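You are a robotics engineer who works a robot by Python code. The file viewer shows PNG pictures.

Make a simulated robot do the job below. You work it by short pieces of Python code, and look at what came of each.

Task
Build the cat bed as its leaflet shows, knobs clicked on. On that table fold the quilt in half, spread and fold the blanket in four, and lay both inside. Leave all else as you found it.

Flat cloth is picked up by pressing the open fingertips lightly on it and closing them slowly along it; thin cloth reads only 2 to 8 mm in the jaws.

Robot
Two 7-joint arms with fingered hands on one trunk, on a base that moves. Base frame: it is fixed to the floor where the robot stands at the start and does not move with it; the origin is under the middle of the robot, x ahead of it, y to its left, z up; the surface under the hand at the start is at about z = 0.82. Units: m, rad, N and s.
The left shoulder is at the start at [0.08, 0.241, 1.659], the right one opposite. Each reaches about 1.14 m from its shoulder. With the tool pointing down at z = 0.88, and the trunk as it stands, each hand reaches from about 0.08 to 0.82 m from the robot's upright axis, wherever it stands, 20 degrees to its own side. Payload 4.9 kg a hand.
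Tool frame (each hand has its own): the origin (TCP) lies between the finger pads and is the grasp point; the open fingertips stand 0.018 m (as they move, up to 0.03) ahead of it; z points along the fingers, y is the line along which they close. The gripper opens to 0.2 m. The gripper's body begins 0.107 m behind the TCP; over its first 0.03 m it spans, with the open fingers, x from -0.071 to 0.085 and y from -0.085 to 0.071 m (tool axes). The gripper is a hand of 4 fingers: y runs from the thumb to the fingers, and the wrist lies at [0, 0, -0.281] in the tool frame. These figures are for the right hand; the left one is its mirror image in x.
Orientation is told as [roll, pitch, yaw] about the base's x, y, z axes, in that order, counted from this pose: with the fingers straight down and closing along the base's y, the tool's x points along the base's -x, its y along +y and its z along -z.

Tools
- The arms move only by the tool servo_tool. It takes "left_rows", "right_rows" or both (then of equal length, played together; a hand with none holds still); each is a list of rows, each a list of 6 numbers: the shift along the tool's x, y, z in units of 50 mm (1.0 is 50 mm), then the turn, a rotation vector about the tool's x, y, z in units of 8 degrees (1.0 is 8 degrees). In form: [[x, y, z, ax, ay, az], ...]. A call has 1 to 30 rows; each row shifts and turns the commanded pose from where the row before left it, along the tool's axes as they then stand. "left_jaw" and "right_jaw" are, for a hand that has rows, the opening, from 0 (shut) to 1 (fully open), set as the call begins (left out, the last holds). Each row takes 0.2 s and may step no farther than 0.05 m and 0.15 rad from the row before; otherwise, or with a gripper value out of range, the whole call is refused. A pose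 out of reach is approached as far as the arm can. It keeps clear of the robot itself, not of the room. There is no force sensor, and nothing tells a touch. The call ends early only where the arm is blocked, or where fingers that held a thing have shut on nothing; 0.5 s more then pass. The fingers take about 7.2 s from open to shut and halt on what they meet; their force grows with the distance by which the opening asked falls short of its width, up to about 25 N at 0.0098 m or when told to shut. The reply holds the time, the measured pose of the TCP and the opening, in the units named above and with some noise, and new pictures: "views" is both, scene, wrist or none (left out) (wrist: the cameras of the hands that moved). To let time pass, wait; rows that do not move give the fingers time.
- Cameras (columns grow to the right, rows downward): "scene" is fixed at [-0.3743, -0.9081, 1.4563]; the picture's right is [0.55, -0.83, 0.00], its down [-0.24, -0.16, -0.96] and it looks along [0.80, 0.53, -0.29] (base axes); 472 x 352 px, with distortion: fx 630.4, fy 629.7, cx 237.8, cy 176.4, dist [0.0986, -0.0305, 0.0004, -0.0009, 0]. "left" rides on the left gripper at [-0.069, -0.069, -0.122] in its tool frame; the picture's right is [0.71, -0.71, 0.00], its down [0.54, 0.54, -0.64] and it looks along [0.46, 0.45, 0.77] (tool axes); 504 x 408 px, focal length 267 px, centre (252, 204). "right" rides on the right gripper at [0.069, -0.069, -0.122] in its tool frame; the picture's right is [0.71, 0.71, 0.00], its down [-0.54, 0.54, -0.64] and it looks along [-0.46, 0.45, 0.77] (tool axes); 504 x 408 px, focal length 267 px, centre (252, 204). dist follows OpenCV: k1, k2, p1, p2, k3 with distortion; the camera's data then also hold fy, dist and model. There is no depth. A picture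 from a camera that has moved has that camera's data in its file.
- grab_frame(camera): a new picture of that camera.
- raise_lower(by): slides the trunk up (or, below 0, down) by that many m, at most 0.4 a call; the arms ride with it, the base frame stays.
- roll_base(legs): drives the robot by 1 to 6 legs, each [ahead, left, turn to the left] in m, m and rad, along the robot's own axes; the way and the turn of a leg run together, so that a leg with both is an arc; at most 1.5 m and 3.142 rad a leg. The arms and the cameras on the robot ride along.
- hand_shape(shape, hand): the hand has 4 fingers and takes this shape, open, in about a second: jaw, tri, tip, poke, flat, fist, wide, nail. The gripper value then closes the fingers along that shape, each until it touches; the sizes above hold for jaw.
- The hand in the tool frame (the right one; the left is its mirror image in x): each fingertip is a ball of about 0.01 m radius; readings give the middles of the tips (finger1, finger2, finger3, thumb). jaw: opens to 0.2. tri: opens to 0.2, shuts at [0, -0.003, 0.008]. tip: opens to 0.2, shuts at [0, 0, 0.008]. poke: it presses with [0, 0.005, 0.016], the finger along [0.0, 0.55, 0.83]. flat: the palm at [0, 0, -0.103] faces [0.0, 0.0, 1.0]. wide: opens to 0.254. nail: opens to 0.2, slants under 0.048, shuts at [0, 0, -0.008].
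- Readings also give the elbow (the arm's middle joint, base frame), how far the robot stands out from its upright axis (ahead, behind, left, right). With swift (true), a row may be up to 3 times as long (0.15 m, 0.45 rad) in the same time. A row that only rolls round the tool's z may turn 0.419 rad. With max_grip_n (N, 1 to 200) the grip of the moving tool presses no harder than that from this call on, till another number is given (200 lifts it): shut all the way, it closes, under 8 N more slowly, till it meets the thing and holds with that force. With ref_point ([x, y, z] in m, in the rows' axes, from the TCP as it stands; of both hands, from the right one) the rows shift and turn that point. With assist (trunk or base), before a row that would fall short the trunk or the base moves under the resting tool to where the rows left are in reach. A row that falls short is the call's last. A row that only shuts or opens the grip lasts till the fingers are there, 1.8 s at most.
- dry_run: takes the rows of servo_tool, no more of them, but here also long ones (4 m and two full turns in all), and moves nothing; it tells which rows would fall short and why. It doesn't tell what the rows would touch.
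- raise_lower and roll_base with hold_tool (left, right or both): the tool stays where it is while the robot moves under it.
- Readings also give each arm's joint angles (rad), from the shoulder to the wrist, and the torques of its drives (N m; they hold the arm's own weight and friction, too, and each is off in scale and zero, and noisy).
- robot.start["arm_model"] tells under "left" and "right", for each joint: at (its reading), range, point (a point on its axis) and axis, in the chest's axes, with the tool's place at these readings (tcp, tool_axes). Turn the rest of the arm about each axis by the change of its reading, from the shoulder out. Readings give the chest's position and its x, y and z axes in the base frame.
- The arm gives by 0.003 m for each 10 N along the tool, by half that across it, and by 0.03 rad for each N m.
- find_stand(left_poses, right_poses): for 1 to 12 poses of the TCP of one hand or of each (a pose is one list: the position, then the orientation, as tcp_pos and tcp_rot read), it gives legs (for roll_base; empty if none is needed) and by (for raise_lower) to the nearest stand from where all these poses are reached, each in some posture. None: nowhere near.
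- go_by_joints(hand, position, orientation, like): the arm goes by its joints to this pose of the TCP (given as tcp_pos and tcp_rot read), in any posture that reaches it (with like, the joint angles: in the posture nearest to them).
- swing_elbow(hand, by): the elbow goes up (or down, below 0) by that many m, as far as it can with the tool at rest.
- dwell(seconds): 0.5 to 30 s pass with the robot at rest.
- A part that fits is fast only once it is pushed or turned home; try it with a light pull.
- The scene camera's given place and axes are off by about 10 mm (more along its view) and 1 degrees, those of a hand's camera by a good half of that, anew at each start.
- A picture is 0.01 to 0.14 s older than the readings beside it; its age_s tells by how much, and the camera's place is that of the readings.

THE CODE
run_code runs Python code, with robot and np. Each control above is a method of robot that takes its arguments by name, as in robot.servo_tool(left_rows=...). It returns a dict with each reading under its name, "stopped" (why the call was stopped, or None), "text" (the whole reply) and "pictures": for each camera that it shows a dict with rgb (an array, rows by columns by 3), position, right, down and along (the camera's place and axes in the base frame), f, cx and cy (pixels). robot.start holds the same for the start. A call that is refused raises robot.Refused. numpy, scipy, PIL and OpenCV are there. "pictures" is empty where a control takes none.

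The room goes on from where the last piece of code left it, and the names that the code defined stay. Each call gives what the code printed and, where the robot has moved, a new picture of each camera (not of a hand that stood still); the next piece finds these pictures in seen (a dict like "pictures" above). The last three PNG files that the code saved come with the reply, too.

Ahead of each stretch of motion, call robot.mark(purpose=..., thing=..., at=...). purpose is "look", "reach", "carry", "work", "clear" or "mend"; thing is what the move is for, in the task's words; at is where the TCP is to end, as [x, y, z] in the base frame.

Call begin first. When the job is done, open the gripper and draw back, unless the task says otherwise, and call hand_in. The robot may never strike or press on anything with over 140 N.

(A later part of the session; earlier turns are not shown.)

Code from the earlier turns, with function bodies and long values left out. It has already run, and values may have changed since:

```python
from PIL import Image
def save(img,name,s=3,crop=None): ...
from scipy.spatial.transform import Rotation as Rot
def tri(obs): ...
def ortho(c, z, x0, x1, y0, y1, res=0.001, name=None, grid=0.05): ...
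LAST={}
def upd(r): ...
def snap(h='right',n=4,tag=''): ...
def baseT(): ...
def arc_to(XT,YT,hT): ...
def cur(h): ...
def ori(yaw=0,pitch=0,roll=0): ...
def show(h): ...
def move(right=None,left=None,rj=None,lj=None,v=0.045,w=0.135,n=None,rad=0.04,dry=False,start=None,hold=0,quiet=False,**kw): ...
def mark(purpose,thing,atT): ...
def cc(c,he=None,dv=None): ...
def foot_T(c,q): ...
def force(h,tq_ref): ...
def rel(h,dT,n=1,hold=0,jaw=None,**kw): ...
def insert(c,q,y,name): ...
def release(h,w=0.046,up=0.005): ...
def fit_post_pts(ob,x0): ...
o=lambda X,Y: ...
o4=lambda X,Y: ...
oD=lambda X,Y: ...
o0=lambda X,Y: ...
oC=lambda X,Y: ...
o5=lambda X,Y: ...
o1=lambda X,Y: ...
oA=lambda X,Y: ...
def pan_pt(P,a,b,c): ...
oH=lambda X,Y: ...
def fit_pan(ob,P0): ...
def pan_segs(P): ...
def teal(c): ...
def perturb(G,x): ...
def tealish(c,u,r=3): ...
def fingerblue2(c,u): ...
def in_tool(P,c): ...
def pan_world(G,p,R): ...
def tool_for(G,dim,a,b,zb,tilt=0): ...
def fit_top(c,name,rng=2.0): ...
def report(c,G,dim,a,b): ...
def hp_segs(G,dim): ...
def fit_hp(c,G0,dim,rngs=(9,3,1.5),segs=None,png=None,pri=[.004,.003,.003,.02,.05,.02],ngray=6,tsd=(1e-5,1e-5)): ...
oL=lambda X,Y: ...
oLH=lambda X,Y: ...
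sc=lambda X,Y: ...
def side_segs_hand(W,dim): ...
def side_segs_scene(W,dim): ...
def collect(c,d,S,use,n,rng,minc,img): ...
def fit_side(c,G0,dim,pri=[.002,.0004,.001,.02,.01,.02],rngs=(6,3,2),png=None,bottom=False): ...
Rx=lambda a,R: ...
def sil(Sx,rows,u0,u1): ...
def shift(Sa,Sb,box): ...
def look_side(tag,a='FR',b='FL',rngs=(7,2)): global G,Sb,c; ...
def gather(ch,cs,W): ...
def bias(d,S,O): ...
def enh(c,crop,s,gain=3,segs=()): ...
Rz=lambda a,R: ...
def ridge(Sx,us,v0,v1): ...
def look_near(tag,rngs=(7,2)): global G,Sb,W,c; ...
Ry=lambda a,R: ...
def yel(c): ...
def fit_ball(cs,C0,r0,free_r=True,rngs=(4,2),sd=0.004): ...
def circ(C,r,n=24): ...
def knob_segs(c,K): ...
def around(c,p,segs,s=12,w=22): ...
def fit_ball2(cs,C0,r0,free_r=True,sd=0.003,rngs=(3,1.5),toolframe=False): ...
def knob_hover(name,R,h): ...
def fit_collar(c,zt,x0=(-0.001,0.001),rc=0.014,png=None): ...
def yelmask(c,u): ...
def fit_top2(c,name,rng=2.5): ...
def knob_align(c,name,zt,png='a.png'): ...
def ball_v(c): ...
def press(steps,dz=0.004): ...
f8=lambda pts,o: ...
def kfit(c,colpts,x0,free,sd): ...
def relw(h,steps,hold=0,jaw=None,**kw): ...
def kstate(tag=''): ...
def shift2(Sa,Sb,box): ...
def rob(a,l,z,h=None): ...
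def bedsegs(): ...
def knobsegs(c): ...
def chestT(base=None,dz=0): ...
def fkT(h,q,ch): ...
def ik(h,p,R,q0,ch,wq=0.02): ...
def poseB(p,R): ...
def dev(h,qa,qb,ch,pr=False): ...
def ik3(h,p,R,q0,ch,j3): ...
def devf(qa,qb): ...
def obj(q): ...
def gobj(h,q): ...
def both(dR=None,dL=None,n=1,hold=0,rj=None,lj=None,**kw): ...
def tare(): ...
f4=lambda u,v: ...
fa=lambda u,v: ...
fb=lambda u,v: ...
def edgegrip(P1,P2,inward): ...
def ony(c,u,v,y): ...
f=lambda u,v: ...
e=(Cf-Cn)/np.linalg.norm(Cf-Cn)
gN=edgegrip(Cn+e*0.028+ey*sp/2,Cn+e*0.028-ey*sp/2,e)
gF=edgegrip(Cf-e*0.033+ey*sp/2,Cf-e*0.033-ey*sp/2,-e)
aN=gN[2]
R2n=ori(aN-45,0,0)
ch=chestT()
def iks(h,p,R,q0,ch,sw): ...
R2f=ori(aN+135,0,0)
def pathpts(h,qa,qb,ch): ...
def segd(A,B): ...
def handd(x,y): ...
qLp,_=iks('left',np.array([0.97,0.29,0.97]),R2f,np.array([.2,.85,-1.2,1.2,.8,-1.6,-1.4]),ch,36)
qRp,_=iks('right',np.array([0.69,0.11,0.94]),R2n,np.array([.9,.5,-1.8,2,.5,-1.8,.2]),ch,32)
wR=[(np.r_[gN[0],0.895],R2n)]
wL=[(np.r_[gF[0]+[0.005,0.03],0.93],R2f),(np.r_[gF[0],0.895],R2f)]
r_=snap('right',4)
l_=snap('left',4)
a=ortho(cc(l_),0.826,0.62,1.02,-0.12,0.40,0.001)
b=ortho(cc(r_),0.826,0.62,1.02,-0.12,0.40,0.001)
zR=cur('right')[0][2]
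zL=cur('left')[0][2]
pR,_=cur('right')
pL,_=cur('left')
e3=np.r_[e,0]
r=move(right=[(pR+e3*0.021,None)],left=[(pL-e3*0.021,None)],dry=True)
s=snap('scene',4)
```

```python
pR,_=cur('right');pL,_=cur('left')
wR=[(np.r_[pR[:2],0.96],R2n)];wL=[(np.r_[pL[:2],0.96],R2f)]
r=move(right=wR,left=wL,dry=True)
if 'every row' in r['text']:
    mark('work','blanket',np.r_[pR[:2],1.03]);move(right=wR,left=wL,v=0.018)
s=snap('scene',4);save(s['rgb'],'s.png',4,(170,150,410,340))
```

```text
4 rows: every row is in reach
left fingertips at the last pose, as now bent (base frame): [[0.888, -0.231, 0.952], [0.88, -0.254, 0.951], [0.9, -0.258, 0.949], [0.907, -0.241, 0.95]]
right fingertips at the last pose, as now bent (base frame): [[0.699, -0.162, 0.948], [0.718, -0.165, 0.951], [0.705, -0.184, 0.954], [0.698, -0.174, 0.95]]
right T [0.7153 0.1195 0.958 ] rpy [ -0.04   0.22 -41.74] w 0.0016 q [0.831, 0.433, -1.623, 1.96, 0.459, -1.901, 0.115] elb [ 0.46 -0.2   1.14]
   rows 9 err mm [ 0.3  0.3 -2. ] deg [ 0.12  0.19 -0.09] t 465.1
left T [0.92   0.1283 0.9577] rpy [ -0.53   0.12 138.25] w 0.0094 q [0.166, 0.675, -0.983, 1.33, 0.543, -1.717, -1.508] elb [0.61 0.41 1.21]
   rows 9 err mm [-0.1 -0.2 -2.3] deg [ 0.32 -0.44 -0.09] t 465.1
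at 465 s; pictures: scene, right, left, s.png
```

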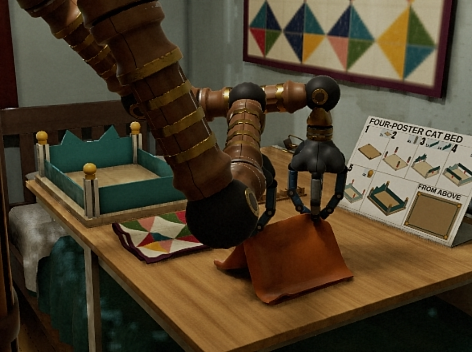

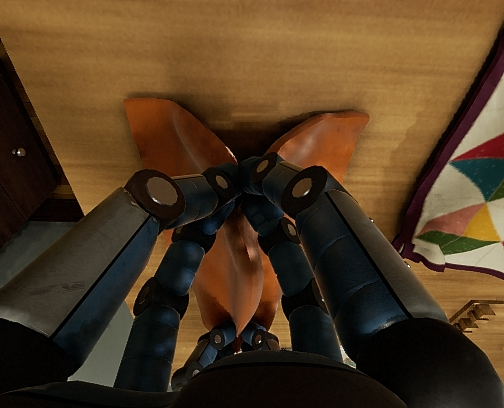

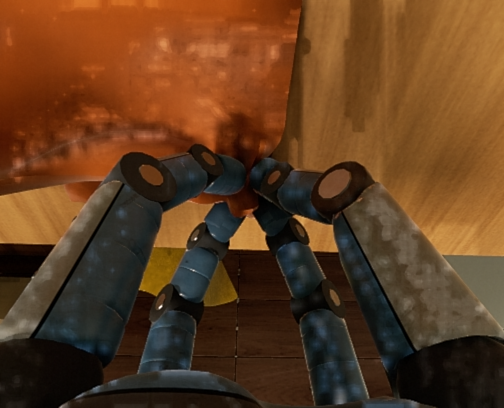

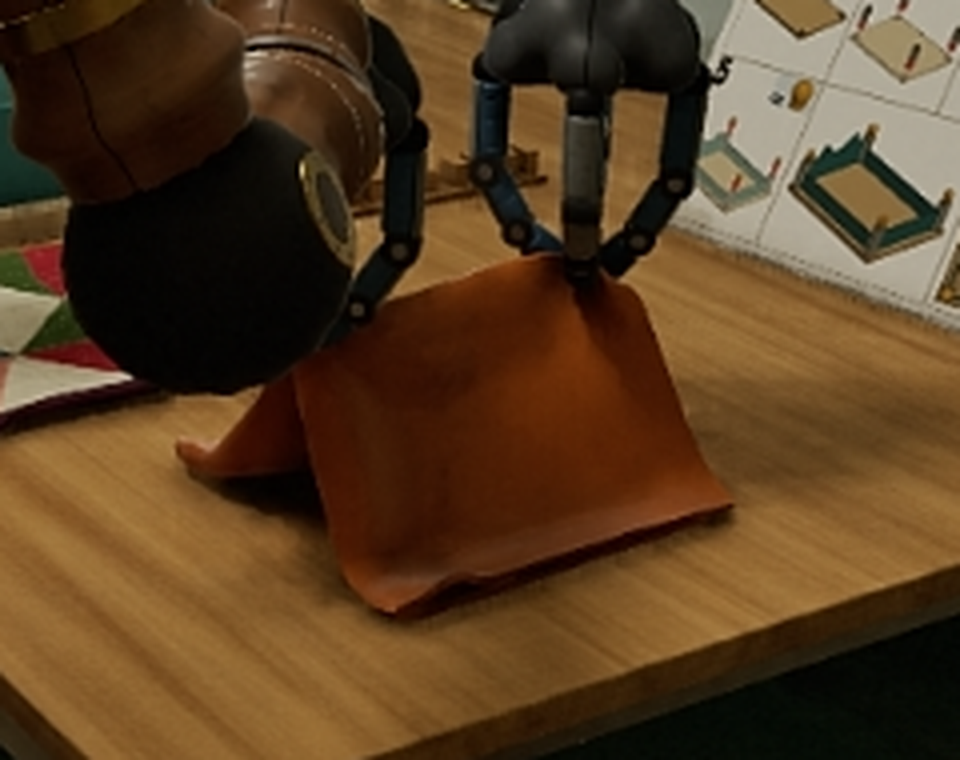

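```python
pR,_=cur('right');pL,_=cur('left');SEP=np.linalg.norm((pL-pR)[:2]);C0=(pR+pL)/2;print(SEP,C0)
def pair(C,ang,RR0,RL0,ang0,sep,tilt=0):
    "hands at C -/+ sep/2 along bearing ang; tools turned with the pair and tilted about the line between them"
    u=np.array([np.cos(np.radians(ang)),np.sin(np.radians(ang)),0]);Q=Rot.from_rotvec(-u*np.radians(tilt)).as_matrix()@Rot.from_euler('z',np.radians(ang-ang0)).as_matrix()
    C=np.array(C,float);return (C-u*sep/2,Q@RR0),(C+u*sep/2,Q@RL0)
def pways(L,RR0,RL0,ang0,sep):
    P=[pair(x[0],x[1],RR0,RL0,ang0,sep,x[2] if len(x)>2 else 0) for x in L];return [p[0] for p in P],[p[1] for p in P]
L1=[([0.822,0.123,1.025],aN,0)]+[([0.822+0.11*s,0.123-0.018*s,1.03],aN+(90-aN)*s,12*s) for s in np.linspace(0.15,1,6)]
wR,wL=pways(L1,R2n,R2f,aN,SEP);print(wR[-1][1][:,2],wR[-1][0],wL[-1][0])
r=move(right=wR,left=wL,dry=True,v=0.025,w=0.1)
L2=[([0.90,0.105,0.985],90,25),([0.83,0.105,0.92],90,42),([0.76,0.105,0.87],90,50)]
w2R,w2L=pways(L2,R2n,R2f,aN,SEP)
r=move(right=wR+w2R,left=wL+w2L,dry=True)
```

```text
0.20496053043965903 [0.81763527 0.12387597 0.95784872]
[ 0.20791169 -0.         -0.9781476 ] [0.932      0.00251973 1.03      ] [0.932      0.20748027 1.03      ]
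20 rows: every row is in reach
left fingertips at the last pose, as now bent (base frame): [[0.925, -0.186, 1.022], [0.947, -0.195, 1.026], [0.952, -0.175, 1.024], [0.935, -0.167, 1.021]]
right fingertips at the last pose, as now bent (base frame): [[0.847, -0.368, 1.019], [0.851, -0.35, 1.021], [0.87, -0.363, 1.029], [0.859, -0.37, 1.024]]
21 rows: every row is in reach
left fingertips at the last pose, as now bent (base frame): [[0.774, -0.121, 0.859], [0.788, -0.126, 0.876], [0.796, -0.107, 0.872], [0.784, -0.102, 0.859]]
right fingertips at the last pose, as now bent (base frame): [[0.697, -0.305, 0.857], [0.701, -0.286, 0.857], [0.71, -0.296, 0.876], [0.704, -0.305, 0.868]]
at 465 s; pictures: scene
```

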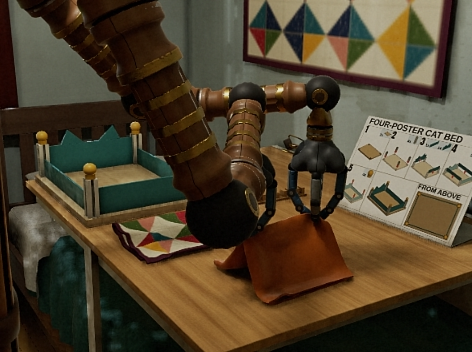

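```python
L1=[([0.822,0.123,1.025],aN,0)]+[([0.822+0.14*s,0.123-0.018*s,1.03],aN+(90-aN)*s,8*s) for s in np.linspace(0.15,1,6)]
wR,wL=pways(L1,R2n,R2f,aN,SEP)
r=move(right=wR,left=wL,dry=True,v=0.025,w=0.1)
if 'every row' in r['text']:
    mark('work','blanket',wR[-1][0]);move(right=wR,left=wL,v=0.025,w=0.1,hold=2)
s=snap('scene',4);save(s['rgb'],'s.png',4,(190,130,430,320))
```

```text
20 rows: every row is in reach
left fingertips at the last pose, as now bent (base frame): [[0.953, -0.198, 1.023], [0.974, -0.206, 1.025], [0.979, -0.186, 1.023], [0.963, -0.179, 1.021]]
right fingertips at the last pose, as now bent (base frame): [[0.874, -0.38, 1.02], [0.878, -0.362, 1.022], [0.897, -0.375, 1.029], [0.887, -0.382, 1.024]]
right T [0.9613 0.0034 1.031 ] rpy [-5.97 -5.68 45.31] w 0.0012 q [0.667, 1.201, -1.724, 1.606, 1.063, -1.365, -1.342] elb [ 0.66 -0.31  1.38]
   rows 22 err mm [-0.7  0.9  1. ] deg [-0.19 -0.23 -0.  ] t 470.4
left T [0.9627 0.2072 1.0299] rpy [   5.67    5.86 -134.92] w 0.0094 q [0.143, 0.557, -0.637, 1.529, 0.267, -1.845, -0.258] elb [0.57 0.4  1.18]
   rows 22 err mm [ 0.7 -0.3 -0.1] deg [ 0.15 -0.14 -0.2 ] t 470.4
at 471 s; pictures: scene, right, left, s.png
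```

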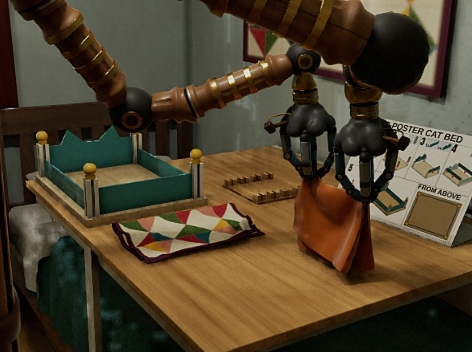

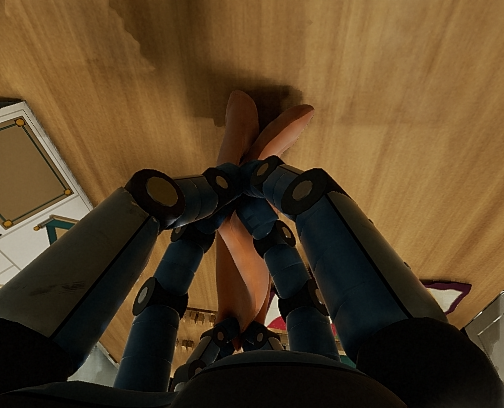

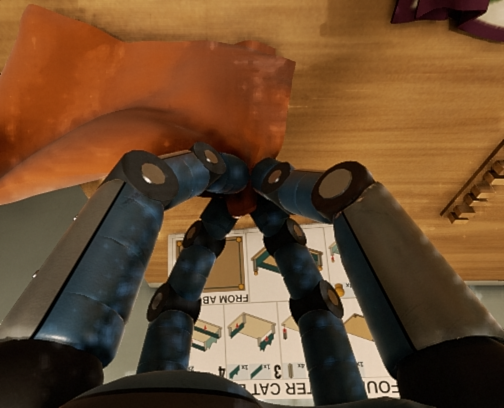

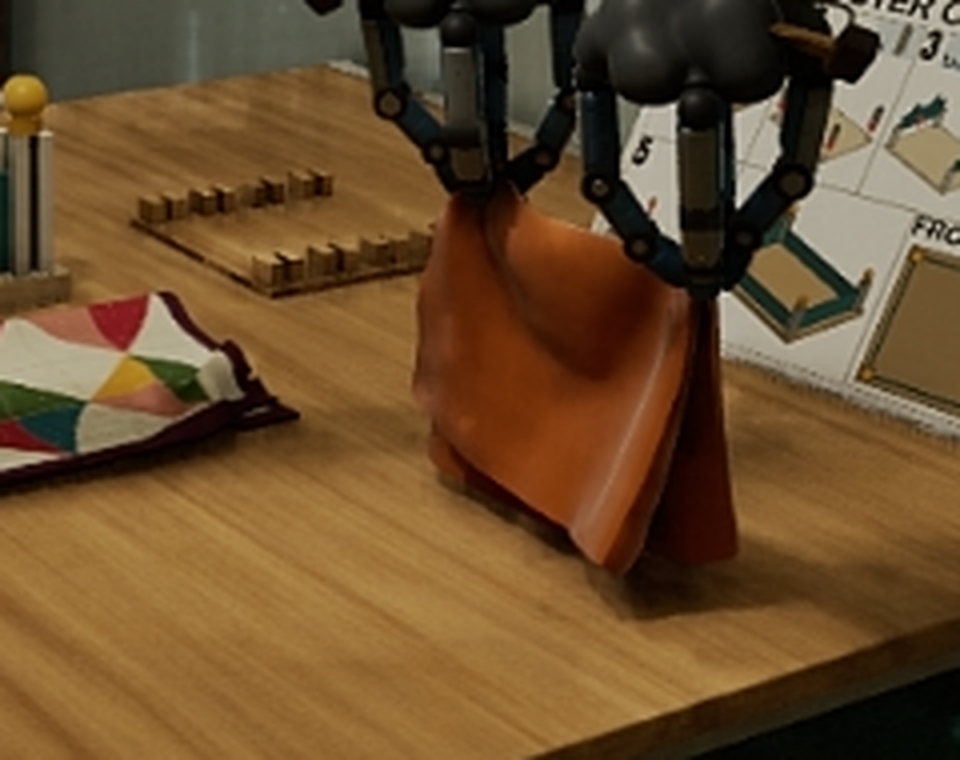

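```python
r_=snap('right',4);l_=snap('left',4);S,R_,L_=cc(s),cc(r_),cc(l_)
print(tri([(S,343,272.5),(R_,312,107)]));print(tri([(S,373.5,268.5),(R_,238,91)]))
print(tri([(S,190+415/4,130+385/4),(L_,295,62)]));print(tri([(S,190+432/4,130+462/4),(L_,274,48)]))
```

```text
(array([0.91075947, 0.01125344, 0.85256579]), [0.0018, 0.0018])
(array([0.99350576, 0.00072852, 0.84662437]), [0.0011, 0.0011])
(array([0.94808252, 0.24696729, 0.87356389]), [0.0024, 0.0024])
(array([0.95160929, 0.23047866, 0.82556628]), [0.0023, 0.0023])
at 471 s; pictures: none, as the robot has not moved
```

```python
SEP2=SEP+0.004
L2=[([0.93,0.105,1.003],90,12),([0.87,0.105,0.988],90,20),([0.81,0.105,0.977],90,29)]
wR,wL=pways(L2,R2n,R2f,aN,SEP2)
r=move(right=wR,left=wL,dry=True,v=0.022)
if 'every row' in r['text']:
    mark('work','blanket',[0.69,0.0,0.868]);move(right=wR,left=wL,v=0.022)
s=snap('scene',4);save(s['rgb'],'s.png',4,(170,140,410,330))
```

```text
10 rows: every row is in reach
left fingertips at the last pose, as now bent (base frame): [[0.815, -0.135, 0.967], [0.832, -0.146, 0.977], [0.841, -0.127, 0.976], [0.827, -0.119, 0.966]]
right fingertips at the last pose, as now bent (base frame): [[0.738, -0.323, 0.965], [0.746, -0.305, 0.967], [0.758, -0.319, 0.98], [0.749, -0.326, 0.972]]
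right T [ 0.81   -0.0003  0.9775] rpy [-21.39 -19.71  48.94] w 0.0012 q [0.977, 1.061, -2.131, 2.119, 0.337, -1.342, -0.92] elb [ 0.55 -0.39  1.31]
   rows 10 err mm [ 0.  -0.8  0.5] deg [-0.25  0.23  0.11] t 473.0
left T [0.8089 0.2092 0.9779] rpy [  21.36   19.73 -131.01] w 0.0094 q [0.305, -0.096, -0.719, 2.051, -0.248, -1.504, -0.429] elb [0.3  0.36 1.09]
   rows 10 err mm [-1.1 -0.3  0.9] deg [-0.22  0.24  0.18] t 473.0
at 473 s; pictures: scene, right, left, s.png
```

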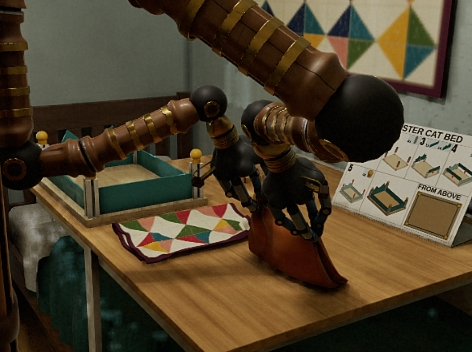

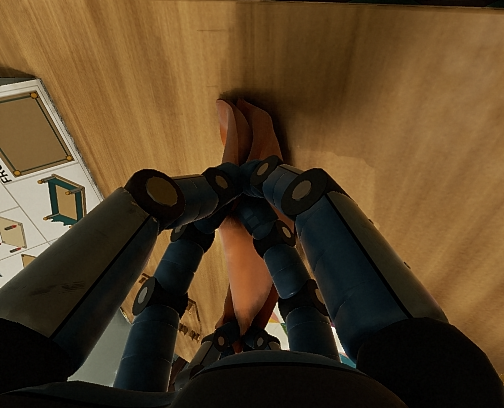

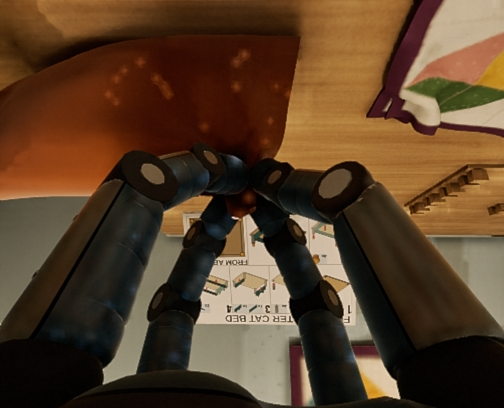

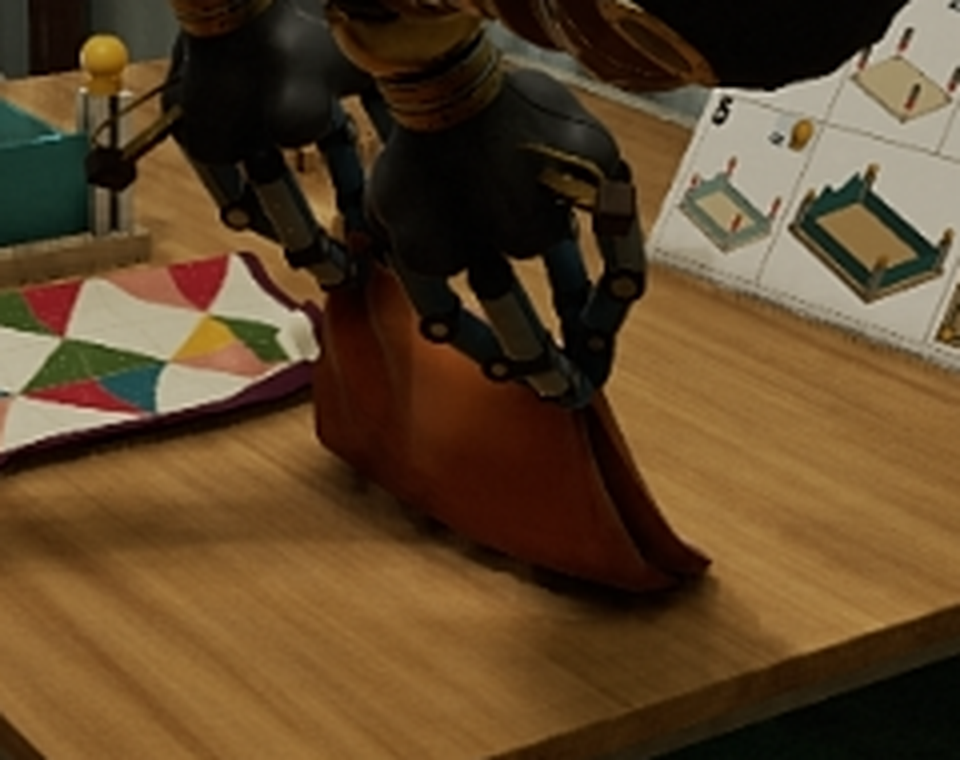

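```python
r_=snap('right',4);l_=snap('left',4);S,R_,L_=cc(s),cc(r_),cc(l_)
print(tri([(S,250,249),(L_,299,37)]));print(tri([(S,170+708/4,140+563/4),(R_,218,100)]));print(tri([(S,170+672/4,140+582/4),(R_,240,99)]))
L3=[([0.765,0.105,0.945],90,36),([0.715,0.105,0.90],90,45),([0.672,0.105,0.868],90,50)]
wR,wL=pways(L3,R2n,R2f,aN,SEP2)
r=move(right=wR,left=wL,dry=True,v=0.022)
```

```text
(array([0.8153786 , 0.24548439, 0.83947991]), [0.0017, 0.0017])
(array([0.92192709, 0.00648025, 0.83070365]), [0.0001, 0.0001])
(array([0.89341406, 0.00191086, 0.82842785]), [0.001, 0.001])
10 rows: right hand would fall short: row 7, 8, 9, 10 (row 7: joint 3 at its end (1 is at the shoulder); short by 0.013 m and 0.017 rad; another posture of the arm reaches the last pose; with assist the robot looks for a place from which the rows are in reach)
left fingertips at the last pose, as now bent (base frame): [[0.693, -0.082, 0.856], [0.706, -0.091, 0.871], [0.715, -0.072, 0.871], [0.705, -0.065, 0.856]]
right fingertips at the last pose, as now bent (base frame): [[0.617, -0.269, 0.854], [0.624, -0.251, 0.857], [0.631, -0.263, 0.873], [0.624, -0.271, 0.865]]
at 473 s; pictures: scene
```

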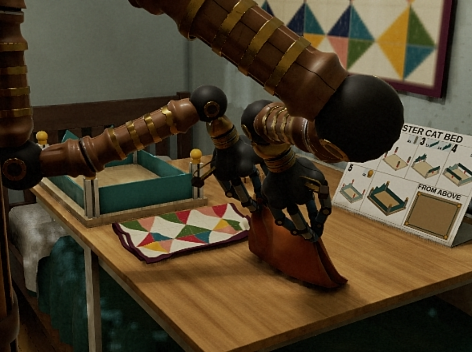

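```python
mark('work','blanket',[0.655,0.0,0.868])
r=upd(robot.roll_base(legs=[[-0.13,0,0]],hold_tool='both'));print(r['stopped'],baseT());show('right');show('left')
L3=[([0.76,0.105,0.947],90,35),([0.70,0.105,0.905],90,44),([0.65,0.105,0.868],90,50)]
wR,wL=pways(L3,R2n,R2f,aN,SEP2)
r=move(right=wR,left=wL,dry=True,v=0.022)
if 'every row' in r['text']:
    move(right=wR,left=wL,v=0.022)
s=snap('scene',4);save(s['rgb'],'s.png',4,(150,160,390,350))
```

```text
None (np.float64(0.09890626156259362), np.float64(0.1523463206766472), np.float64(0.03791351768857637))
right T [ 0.8108 -0.0008  0.9772] rpy [-21.38 -19.67  48.85] w 0.0012 q [0.813, 1.098, -1.943, 1.813, 0.513, -1.194, -1.063] elb [ 0.47 -0.35  1.33]
left T [0.8097 0.2076 0.9779] rpy [  21.34   19.73 -131.1 ] w 0.0094 q [0.293, 0.244, -0.764, 1.751, -0.061, -1.477, -0.293] elb [0.32 0.4  1.12]
11 rows: every row is in reach
left fingertips at the last pose, as now bent (base frame): [[0.672, -0.073, 0.856], [0.685, -0.083, 0.872], [0.695, -0.063, 0.871], [0.684, -0.057, 0.856]]
right fingertips at the last pose, as now bent (base frame): [[0.595, -0.262, 0.855], [0.603, -0.243, 0.857], [0.61, -0.255, 0.874], [0.603, -0.263, 0.865]]
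right T [ 0.6505 -0.0003  0.8677] rpy [-40.18 -32.75  57.43] w 0.0012 q [1.117, 0.846, -2.494, 1.899, -0.438, -1.19, -0.628] elb [ 0.34 -0.36  1.22]
   rows 11 err mm [ 0.5 -0.8 -0.3] deg [-0.06 -0.02  0.14] t 481.0
left T [0.6502 0.2094 0.8681] rpy [  40.22   32.69 -122.44] w 0.0097 q [0.117, -0.375, -0.483, 1.833, -0.595, -0.7, -0.216] elb [0.05 0.36 1.11]
   rows 11 err mm [ 0.2 -0.1  0.1] deg [-0.14 -0.01  0.24] t 481.0
at 481 s; pictures: scene, right, left, s.png
```

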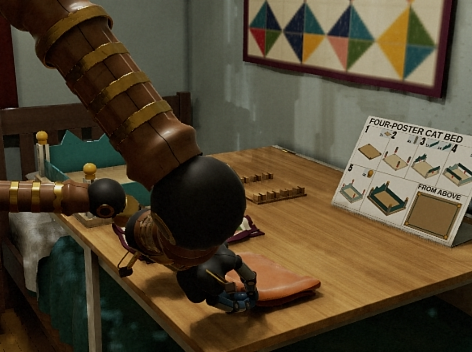

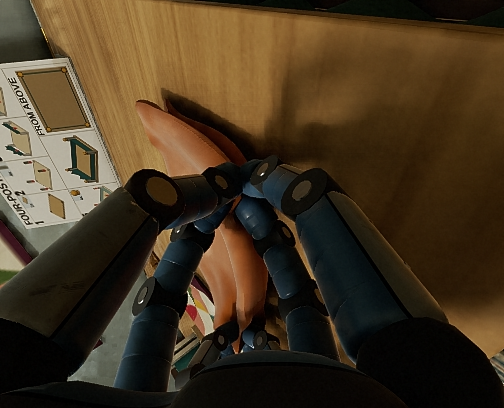

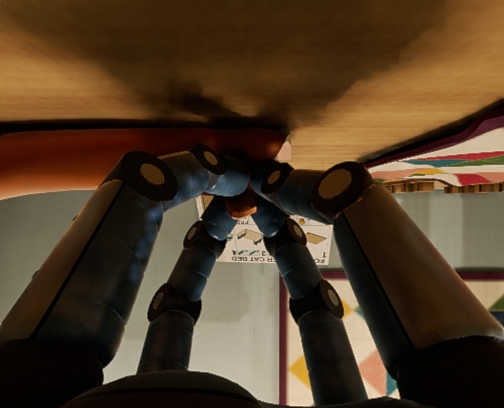

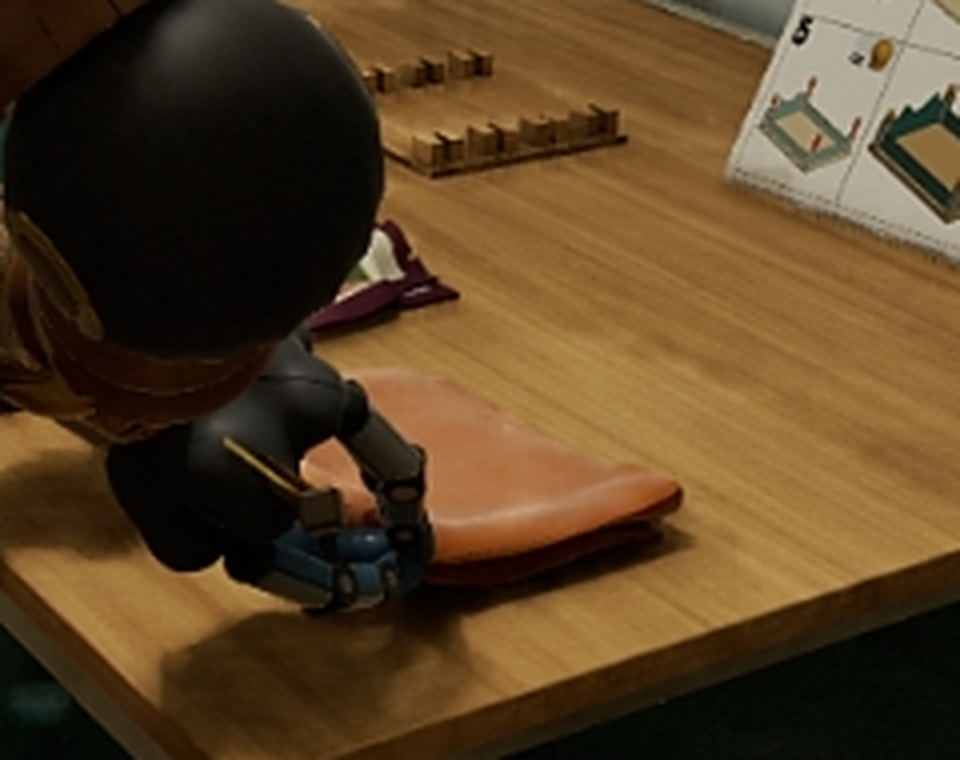

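```python
pR,RR=cur('right');pL,RL=cur('left')
mark('clear','blanket',[0.62,0.03,0.97])
both([-0.004,0,0.0],[-0.004,0,0.0],n=4,hold=3,rj=0.04,lj=0.04)
pR,RR=cur('right');pL,RL=cur('left')
wR=[(pR+[-0.035,0,0.02],RR),(np.array([0.63,0.03,0.98]),Ry(-15,ori(30,0,0)))];wL=[(pL+[-0.035,0,0.02],RL),(np.array([0.65,0.28,0.98]),Ry(-20,ori(200,0,0)))]
r=move(right=wR,left=wL,dry=True,v=0.03)
if 'every row' in r['text']: move(right=wR,left=wL,rj=0.07,lj=0.07,v=0.03)
s=snap('scene',6);r_=snap('right',4);l_=snap('left',4)
save(s['rgb'],'s.png',4,(150,160,390,350))
a=ortho(cc(l_),0.83,0.52,1.02,-0.10,0.66,0.001);b=ortho(cc(r_),0.83,0.52,1.02,-0.10,0.66,0.001)
Image.fromarray(np.hstack([a,b])).save('o.png')
```

```text
right [ 0.6464 -0.0008  0.8681] w 0.0402 F [-8.2  2.5  0.7] tipz [0.008  0.0081 0.0083 0.0078]
left [0.6456 0.2097 0.8678] w 0.0367 F [ 79.3 -16.3 -44. ] tipz [0.0067 0.0073 0.0068 0.0069]
9 rows: every row is in reach
left fingertips at the last pose, as now bent (base frame): [[0.687, 0.0, 0.966], [0.709, -0.025, 0.976], [0.735, -0.002, 0.982], [0.713, 0.026, 0.97]]
right fingertips at the last pose, as now bent (base frame): [[0.563, -0.225, 0.965], [0.589, -0.191, 0.968], [0.621, -0.217, 0.978], [0.595, -0.251, 0.975]]
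right T [0.6307 0.0308 0.9786] rpy [ -7.55 -12.98  30.92] w 0.0694 q [1.03, 0.817, -1.958, 2.117, 0.504, -1.59, -0.925] elb [ 0.37 -0.34  1.23]
   rows 9 err mm [ 0.7  0.8 -1.4] deg [0.08 0.02 0.07] t 486.1
left T [0.651  0.2794 0.979 ] rpy [   6.92   18.82 -159.34] w 0.0706 q [-0.012, -0.096, -0.258, 2.119, -0.115, -1.684, -0.997] elb [0.18 0.38 1.09]
   rows 9 err mm [ 1.  -0.6 -1. ] deg [ 0.19 -0.01 -0.45] t 486.1
at 486 s; pictures: scene, right, left, s.png, o.png
```

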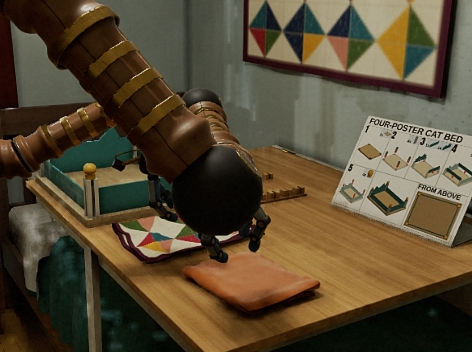

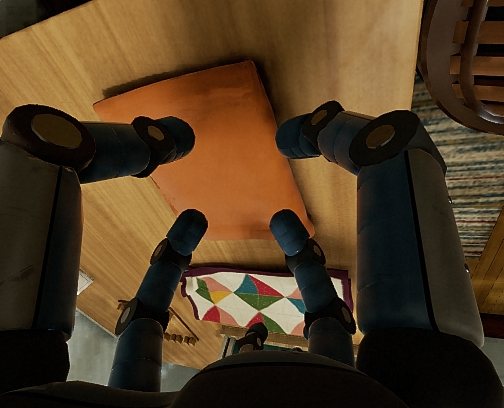

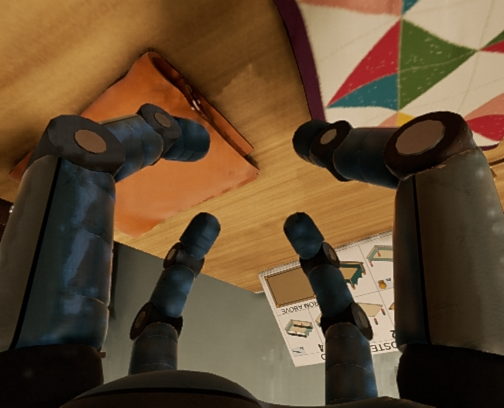

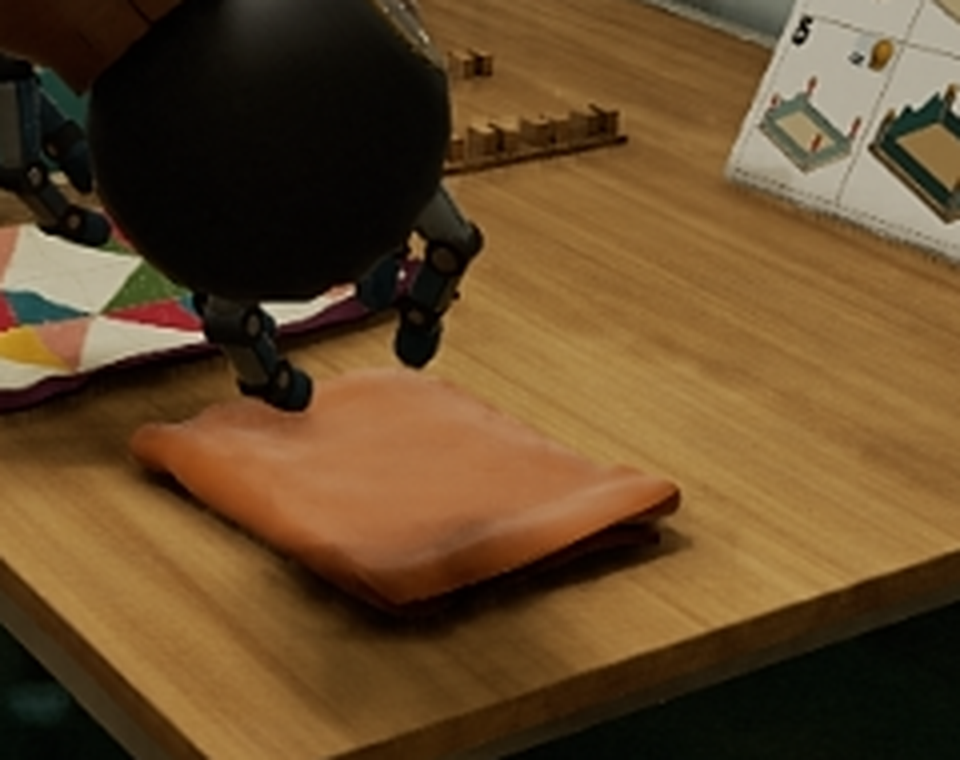

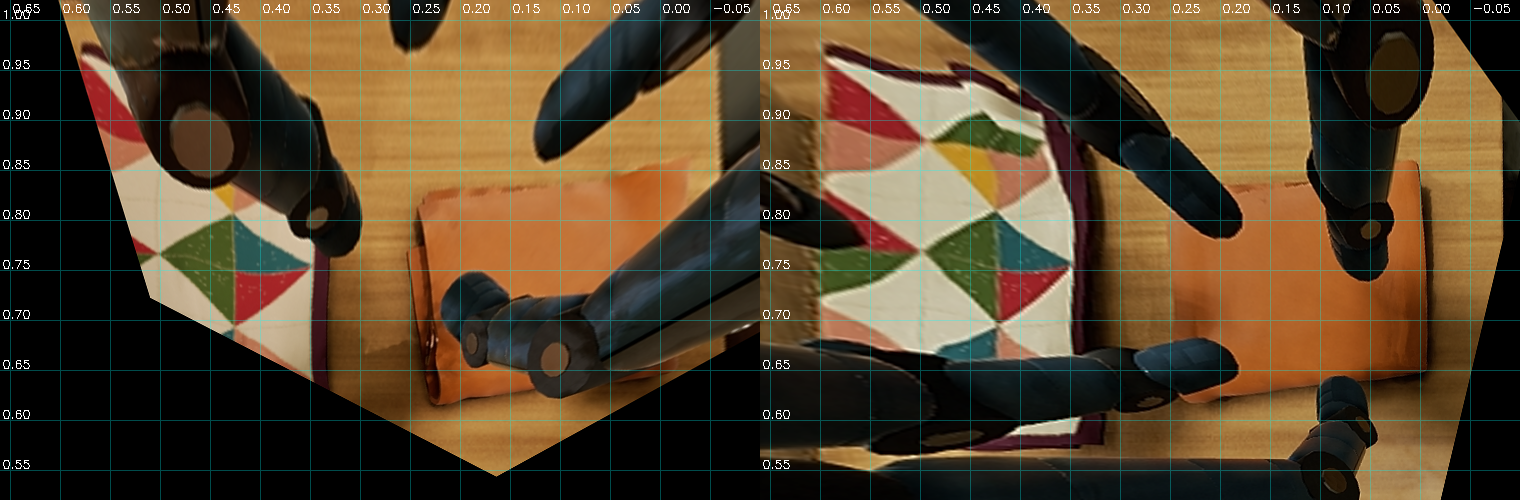

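```python
def toolray(c,u,v):
    d=cc(c);x=(u-d['cx'])/d['f'];y=(v-d['cy'])/d['f'];w=d['right']*x+d['down']*y+d['along']
    return d['tR'].T@(d['position']-d['tp']),d['tR'].T@w
def onpl(c,u,v,ax,val):
    o,w=toolray(c,u,v);return (o+w*(val-o[ax])/w[ax]).round(4)
print('open',LAST['left_gripper_width'],LAST['left_fingertips'])
for off in(0.010,0.013):
    print(off,[onpl(l_,*p,1,-off) for p in[(87,141),(160,122)]],[onpl(l_,*p,0,-off) for p in[(421,136),(327,137)]])
print('tip',onpl(l_,192,142,1,0.0))
# shut (from the earlier picture of the same camera)
for off in(0.010,0.013):
    print('shut',off,[onpl(l_,*p,1,-off) for p in[(152,173),(208,156)]],[onpl(l_,*p,0,-off) for p in[(336,184),(274,176)]])
save(l_['rgb'],'h.png',2.5)
```

```text
open 0.0706 [[-0.0449, 0.0002, 0.008], [-0.0004, 0.0451, 0.0085], [0.0446, 0.0003, 0.0079], [0.0002, -0.0447, 0.0082]]
0.01 [array([-0.0773, -0.01  , -0.0513]), array([-0.0638, -0.01  , -0.0154])] [array([-0.01  , -0.0791, -0.0507]), array([-0.01  , -0.0554, -0.017 ])]
0.013 [array([-0.0769, -0.013 , -0.0549]), array([-0.064 , -0.013 , -0.0208])] [array([-0.013 , -0.0785, -0.0543]), array([-0.013 , -0.0561, -0.0223])]
tip [-0.0446  0.      0.0073]
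shut 0.01 [array([-0.0574, -0.01  , -0.0467]), array([-0.0387, -0.01  , -0.0124])] [array([-0.01  , -0.0513, -0.0471]), array([-0.01  , -0.0253, -0.015 ])]
shut 0.013 [array([-0.0579, -0.013 , -0.0505]), array([-0.0402, -0.013 , -0.018 ])] [array([-0.013 , -0.0522, -0.0509]), array([-0.013 , -0.0276, -0.0205])]
at 486 s; pictures: h.png
```

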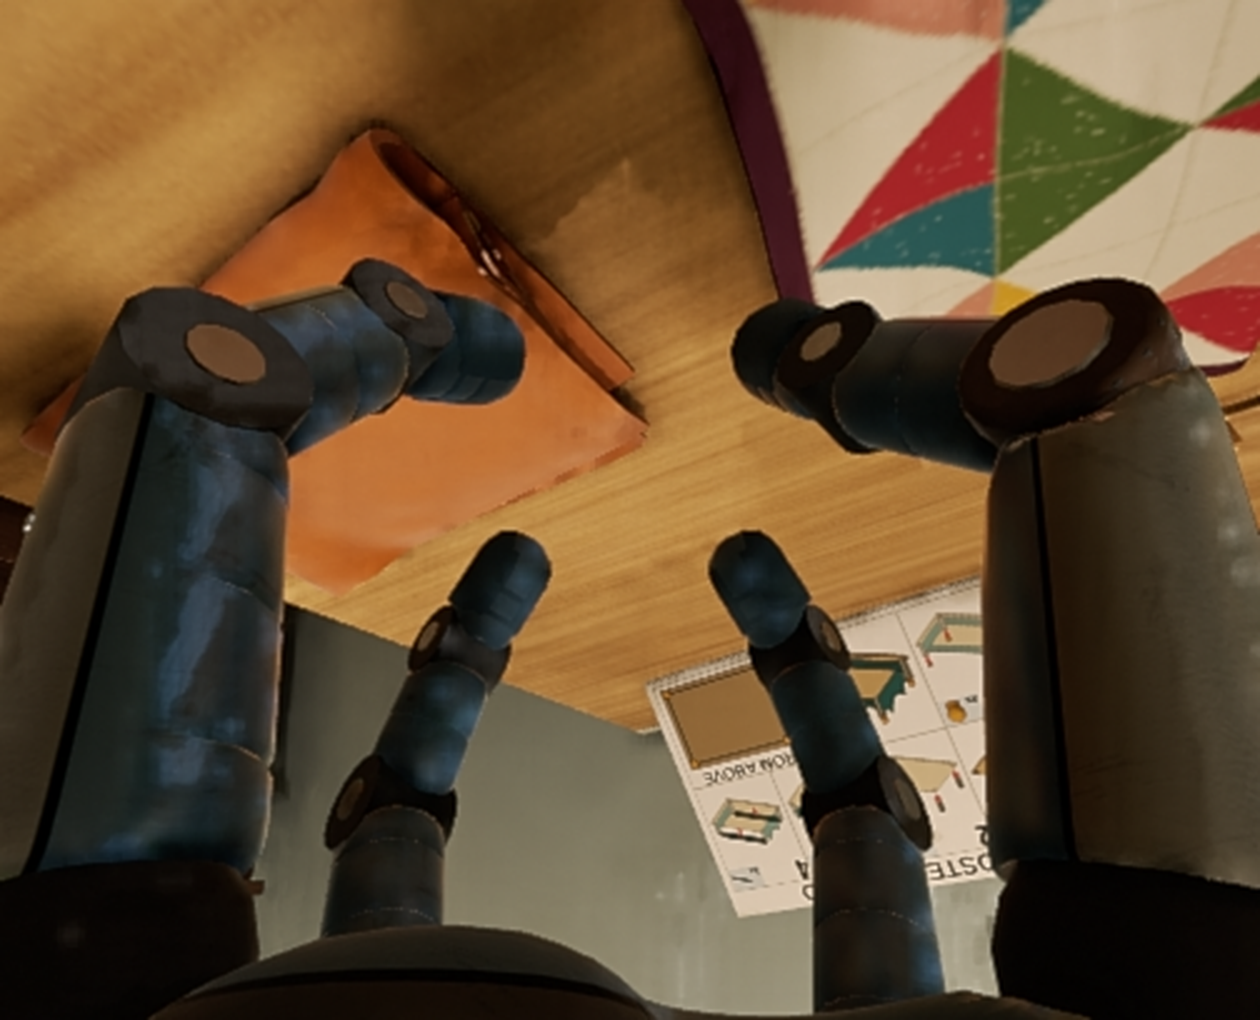

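```python
print(LAST['trunk travel left (down, up)'],chestT()[0],LAST['stands out'])
TQa=25
RQr=Rx(TQa,ori(45,0,0));RQl=Rx(TQa,ori(-45,0,0));print(RQr[:,2])
pr=np.array([0.89,0.593,0.857]);pl=np.array([0.645,0.593,0.857])
for b in[(0.21,0.45,0),(0.2,0.38,0),(0.2,0.33,10),(0.2,0.25,20),(0.18,0.2,30),(0.2,0.12,35)]:
    ch=chestT(b);print('stand',b)
    for sw in(30,50,70):
        q,er=iks('right',pr,RQr,np.array([.3,.9,-1.4,1.2,.8,-1.3,-1.3]),ch,sw);q2,er2=iks('left',pl,RQl,np.array([.7,.8,-1.8,1.8,.6,-1.7,1.3]),ch,sw)
        print('  ',sw,'R',q.round(2),round(er,3),'L',q2.round(2),round(er2,3),fkT('left',q2,ch)[2][3].round(2))
```

```text
[-0.562, 0.278] [0.10283685 0.1497928  1.5489    ] [0.62, 0.3, 0.32, 0.58]
[ 0.          0.42261826 -0.90630779]
stand (0.21, 0.45, 0)
   30 R [ 0.07  0.57 -0.87  1.09  0.79 -1.22 -1.76] 0.0 L [ 1.04  0.4  -1.99  1.8   0.1  -2.    1.73] 0.0 [0.41 0.82 1.12]
   50 R [ 0.2   0.72 -1.28  1.09  1.03 -1.07 -1.63] 0.0 L [ 0.81  0.64 -2.02  1.8   0.42 -1.92  2.02] 0.0 [0.5  0.86 1.17]
   70 R [ 0.23  0.89 -1.61  1.09  1.27 -0.9  -1.54] 0.0 L [ 0.63  0.87 -2.12  1.8   0.69 -1.77  2.27] 0.0 [0.58 0.86 1.24]
stand (0.2, 0.38, 0)
   30 R [-0.15  0.66 -0.76  0.9   0.8  -1.14 -1.74] 0.0 L [ 1.33  0.41 -2.11  1.86  0.04 -1.95  1.57] 0.0 [0.36 0.78 1.13]
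   50 R [-0.03  0.78 -1.17  0.9   1.06 -1.02 -1.63] 0.0 L [ 1.05  0.65 -2.1   1.86  0.34 -1.9   1.87] 0.0 [0.44 0.83 1.17]
   70 R [ 0.02  0.92 -1.51  0.9   1.33 -0.87 -1.56] 0.0 L [ 0.85  0.87 -2.17  1.86  0.61 -1.77  2.13] 0.0 [0.53 0.85 1.24]
stand (0.2, 0.33, 10)
   30 R [ 0.01  0.62 -0.8   0.99  0.76 -1.14 -1.63] 0.0 L [ 1.13  0.4  -1.96  1.79  0.01 -1.91  1.43] 0.0 [0.32 0.73 1.12]
   50 R [ 0.14  0.75 -1.22  0.99  1.01 -1.01 -1.51] 0.0 L [ 0.92  0.64 -2.01  1.79  0.31 -1.86  1.72] 0.0 [0.39 0.8  1.17]
   70 R [ 0.18  0.91 -1.56  0.99  1.26 -0.86 -1.42] 0.0 L [ 0.74  0.87 -2.11  1.79  0.57 -1.74  1.98] 0.0 [0.47 0.83 1.24]
stand (0.2, 0.25, 20)
   30 R [ 0.08  0.62 -0.79  0.98  0.73 -1.11 -1.54] 0.0 L [ 0.98  0.39 -1.79  1.72 -0.02 -1.83  1.23] 0.0 [0.27 0.66 1.13]
   50 R [ 0.21  0.75 -1.21  0.98  0.97 -0.98 -1.41] 0.0 L [ 0.84  0.63 -1.91  1.72  0.26 -1.8   1.51] 0.0 [0.33 0.74 1.17]
   70 R [ 0.25  0.91 -1.55  0.98  1.22 -0.83 -1.31] 0.0 L [ 0.69  0.87 -2.04  1.72  0.52 -1.69  1.76] 0.0 [0.4  0.78 1.24]
stand (0.18, 0.2, 30)
   30 R [ 0.2   0.63 -0.78  0.95  0.72 -1.09 -1.51] 0.0 L [ 0.57  0.41 -1.44  1.55 -0.02 -1.75  1.09] 0.0 [0.25 0.6  1.13]
   50 R [ 0.34  0.76 -1.19  0.95  0.97 -0.97 -1.38] 0.0 L [ 0.57  0.64 -1.7   1.55  0.26 -1.72  1.35] 0.0 [0.29 0.68 1.18]
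   70 R [ 0.38  0.91 -1.54  0.95  1.21 -0.82 -1.29] 0.0 L [ 0.49  0.87 -1.9   1.55  0.53 -1.62  1.58] 0.0 [0.34 0.72 1.24]
stand (0.2, 0.12, 35)
   30 R [ 0.13  0.68 -0.73  0.85  0.71 -1.04 -1.44] 0.0 L [ 0.58  0.41 -1.38  1.52 -0.03 -1.67  0.94] 0.0 [0.24 0.53 1.14]
   50 R [ 0.25  0.79 -1.14  0.85  0.96 -0.93 -1.32] 0.0 L [ 0.61  0.64 -1.66  1.52  0.23 -1.65  1.19] 0.0 [0.26 0.61 1.18]
   70 R [ 0.3   0.92 -1.49  0.85  1.21 -0.8  -1.23] 0.0 L [ 0.54  0.87 -1.88  1.52  0.49 -1.56  1.42] 0.0 [0.3  0.66 1.24]
at 486 s; pictures: none, as the robot has not moved
```

```python
B1=(0.2,0.23,20);ch1=chestT(B1);bx,by=B1[:2]
qR0=np.array(LAST['right_joint angles']);qL0=np.array(LAST['left_joint angles'])
print('ride',fkT('right',qR0,ch1)[0].round(3),fkT('left',qL0,ch1)[0].round(3))
qRq,_=iks('right',np.array([0.89,0.53,0.95]),RQr,np.array([.2,.75,-1.2,1,1,-1,-1.4]),ch1,55)
for pw in([0.645,0.53,0.96],[0.645,0.5,0.98]):
  for sw in(25,35,45):
    q,_=iks('left',np.array(pw),RQl,np.array([.84,.63,-1.9,1.7,.26,-1.8,1.5]),ch1,sw)
    P=pathpts('left',qL0,q,ch1);print(pw,sw,q.round(2),dev('left',qL0,q,ch1),'to right now',round(min(handd(x,fkT('right',qR0,ch1)) for x in P),3),'to right pre',round(min(handd(x,fkT('right',qRq,ch1)) for x in P),3))
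    print('   ',[x[0].round(2).tolist() for x in P[::2]])
```

```text
ride [0.74  0.308 0.977] [0.675 0.549 0.975]
[0.645, 0.53, 0.96] 25 [ 0.96  0.35 -1.74  1.96 -0.08 -2.    1.17] (np.float64(0.089), np.float64(-0.0), np.float64(0.253)) to right now 0.142 to right pre 0.167
    [[0.68, 0.55, 0.98], [0.7, 0.52, 0.99], [0.72, 0.5, 1.0], [0.72, 0.49, 1.01], [0.72, 0.48, 1.01], [0.71, 0.49, 1.0], [0.68, 0.51, 0.98], [0.65, 0.53, 0.95]]
[0.645, 0.53, 0.96] 35 [ 0.86  0.54 -1.79  1.95  0.17 -2.    1.41] (np.float64(0.14), np.float64(0.0), np.float64(0.253)) to right now 0.13 to right pre 0.145
    [[0.68, 0.55, 0.98], [0.71, 0.5, 1.0], [0.74, 0.47, 1.03], [0.75, 0.45, 1.04], [0.75, 0.45, 1.04], [0.73, 0.46, 1.02], [0.7, 0.49, 0.99], [0.65, 0.53, 0.95]]
[0.645, 0.53, 0.96] 45 [ 0.76  0.68 -1.82  1.94  0.35 -2.    1.57] (np.float64(0.176), np.float64(0.0), np.float64(0.253)) to right now 0.115 to right pre 0.138
    [[0.68, 0.55, 0.98], [0.72, 0.49, 1.01], [0.75, 0.45, 1.04], [0.76, 0.42, 1.05], [0.76, 0.42, 1.05], [0.74, 0.43, 1.03], [0.7, 0.47, 0.99], [0.65, 0.53, 0.96]]
[0.645, 0.5, 0.98] 25 [ 0.95  0.34 -1.77  2.01 -0.08 -2.    1.2 ] (np.float64(0.097), np.float64(-0.0), np.float64(0.253)) to right now 0.129 to right pre 0.168
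    [[0.68, 0.55, 0.98], [0.7, 0.51, 0.99], [0.72, 0.49, 1.01], [0.72, 0.48, 1.02], [0.72, 0.47, 1.02], [0.71, 0.47, 1.01], [0.68, 0.49, 0.99], [0.65, 0.5, 0.97]]
[0.645, 0.5, 0.98] 35 [ 0.78  0.62 -1.8   1.99  0.29 -2.    1.54] (np.float64(0.164), np.float64(0.0), np.float64(0.253)) to right now 0.114 to right pre 0.142
    [[0.68, 0.55, 0.98], [0.72, 0.49, 1.01], [0.75, 0.45, 1.04], [0.76, 0.43, 1.06], [0.75, 0.42, 1.06], [0.73, 0.43, 1.04], [0.7, 0.45, 1.01], [0.65, 0.5, 0.97]]
[0.645, 0.5, 0.98] 45 [ 0.68  0.75 -1.82  1.97  0.45 -2.    1.69] (np.float64(0.192), np.float64(0.0), np.float64(0.253)) to right now 0.091 to right pre 0.137
    [[0.68, 0.55, 0.98], [0.73, 0.48, 1.02], [0.76, 0.43, 1.05], [0.77, 0.4, 1.07], [0.76, 0.39, 1.07], [0.74, 0.4, 1.05], [0.7, 0.44, 1.01], [0.65, 0.5, 0.97]]
at 486 s; pictures: none, as the robot has not moved
```

```python
B1=(0.2,0.17,32);ch1=chestT(B1);ch=chestT();b0=baseT();bx,by=b0[:2]
def back(p,R,Bn,B0):
    Q=Rot.from_euler('z',np.radians(B0[2]-Bn[2])).as_matrix();return Q@(np.array(p)-[Bn[0],Bn[1],0])+[B0[0],B0[1],0],Q@R
pRw,RRw=back([0.90,0.46,0.98],Rx(20,ori(45,0,0)),B1,b0);print(pRw)
r=move(right=[(pRw,RRw)],dry=True)
qRw,_=iks('right',pRw,RRw,qR0,ch,60)
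RLw=Rx(12,ori(-55,0,0))
for sw in(25,35,45):
    q,er=iks('left',np.array([0.655,0.44,0.97]),RLw,np.array([.84,.63,-1.7,1.7,.26,-1.8,1.0]),ch,sw)
    P=pathpts('left',qL0,q,ch);print(sw,q.round(2),round(er,3),dev('left',qL0,q,ch),round(min(handd(x,fkT('right',qRw,ch)) for x in P),3));print('   ',[x[0].round(2).tolist() for x in P[::2]])
    q2,er=iks('left',np.array([0.655,0.44,0.97]),RLw,q,ch1,sw);print('   after',q2.round(2),round(er,3),fkT('left',q2,ch1)[2][3].round(2))
```

```text
[0.84652232 0.02781858 0.98      ]
7 rows: every row is in reach
right fingertips at the last pose, as now bent (base frame): [[0.746, -0.298, 0.962], [0.795, -0.264, 0.984], [0.832, -0.316, 0.983], [0.782, -0.351, 0.962]]
25 [ 1.22  0.39 -1.53  1.95  0.2  -2.    0.99] 0.058 (np.float64(0.072), np.float64(0.0), np.float64(0.253)) 0.29
    [[0.65, 0.29, 0.98], [0.68, 0.28, 0.99], [0.7, 0.27, 1.01], [0.71, 0.29, 1.02], [0.71, 0.31, 1.02], [0.71, 0.35, 1.01], [0.69, 0.39, 0.99], [0.66, 0.44, 0.97]]
   after [ 0.35  0.41 -1.27  1.82  0.2  -2.    1.01] 0.026 [0.29 0.55 1.14]
35 [ 1.18  0.51 -1.59  1.94  0.34 -1.99  1.13] 0.0 (np.float64(0.094), np.float64(0.0), np.float64(0.253)) 0.27
    [[0.65, 0.29, 0.98], [0.68, 0.26, 1.0], [0.71, 0.26, 1.02], [0.72, 0.26, 1.03], [0.73, 0.29, 1.03], [0.72, 0.33, 1.02], [0.7, 0.38, 1.0], [0.66, 0.44, 0.97]]
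   after [ 0.4   0.54 -1.42  1.81  0.36 -1.97  1.16] 0.0 [0.31 0.6  1.16]
45 [ 1.17  0.65 -1.68  1.94  0.49 -1.93  1.28] 0.0 (np.float64(0.128), np.float64(0.0), np.float64(0.253)) 0.245
    [[0.65, 0.29, 0.98], [0.69, 0.25, 1.01], [0.72, 0.24, 1.04], [0.74, 0.24, 1.06], [0.74, 0.26, 1.06], [0.73, 0.3, 1.04], [0.71, 0.36, 1.01], [0.66, 0.44, 0.97]]
   after [ 0.42  0.67 -1.55  1.81  0.51 -1.91  1.29] 0.0 [0.33 0.64 1.19]
at 486 s; pictures: scene
```

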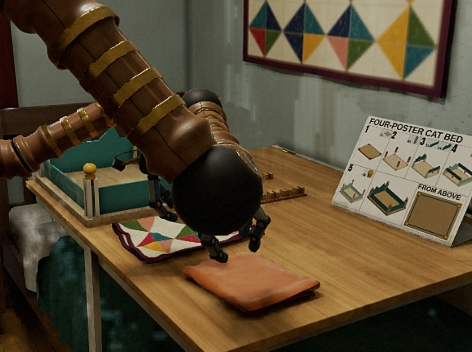

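```python
mark('reach','quilt',[0.89,0.593,0.857])
move(right=[(pRw,RRw)],rj=0.079)
mark('reach','quilt',[0.645,0.593,0.857])
gobj('left',q)
r=upd(robot.roll_base(legs=[arc_to(*B1)],hold_tool='left'));print(r['stopped'],np.round(baseT(),3));show('right');show('left')
s=snap('scene',6);r_=snap('right',4);l_=snap('left',4)
a=ortho(cc(l_),0.83,0.50,1.02,0.28,0.72,0.0007);b=ortho(cc(r_),0.83,0.50,1.02,0.28,0.72,0.0007)
Image.fromarray(np.hstack([a,b])).save('o.png')
```

```text
right T [0.8459 0.0276 0.9799] rpy [ 14.52 -13.77  11.04] w 0.078 q [0.75, 0.824, -1.428, 1.508, 0.932, -1.304, -1.133] elb [ 0.45 -0.29  1.24]
   rows 7 err mm [-0.6 -0.2 -0.1] deg [ 0.04  0.23 -0.19] t 488.0
None 493.0
left T [0.656  0.4397 0.9693] rpy [  7.07   9.98 -54.3 ] w 0.0706 q [1.126, 0.864, -1.808, 1.923, 0.689, -1.787, 1.457] elb [0.36 0.68 1.25]
None [ 0.204  0.169 31.837]
right T [0.8984 0.4574 0.9802] rpy [ 14.41 -13.95  42.99] w 0.078 q [0.747, 0.824, -1.428, 1.506, 0.929, -1.304, -1.129] elb [ 0.73 -0.02  1.24]
left T [0.6549 0.4379 0.9696] rpy [  6.96   9.91 -54.24] w 0.0706 q [0.443, 0.829, -1.695, 1.815, 0.679, -1.798, 1.428] elb [0.35 0.67 1.24]
at 498 s; pictures: scene, right, left, o.png
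```

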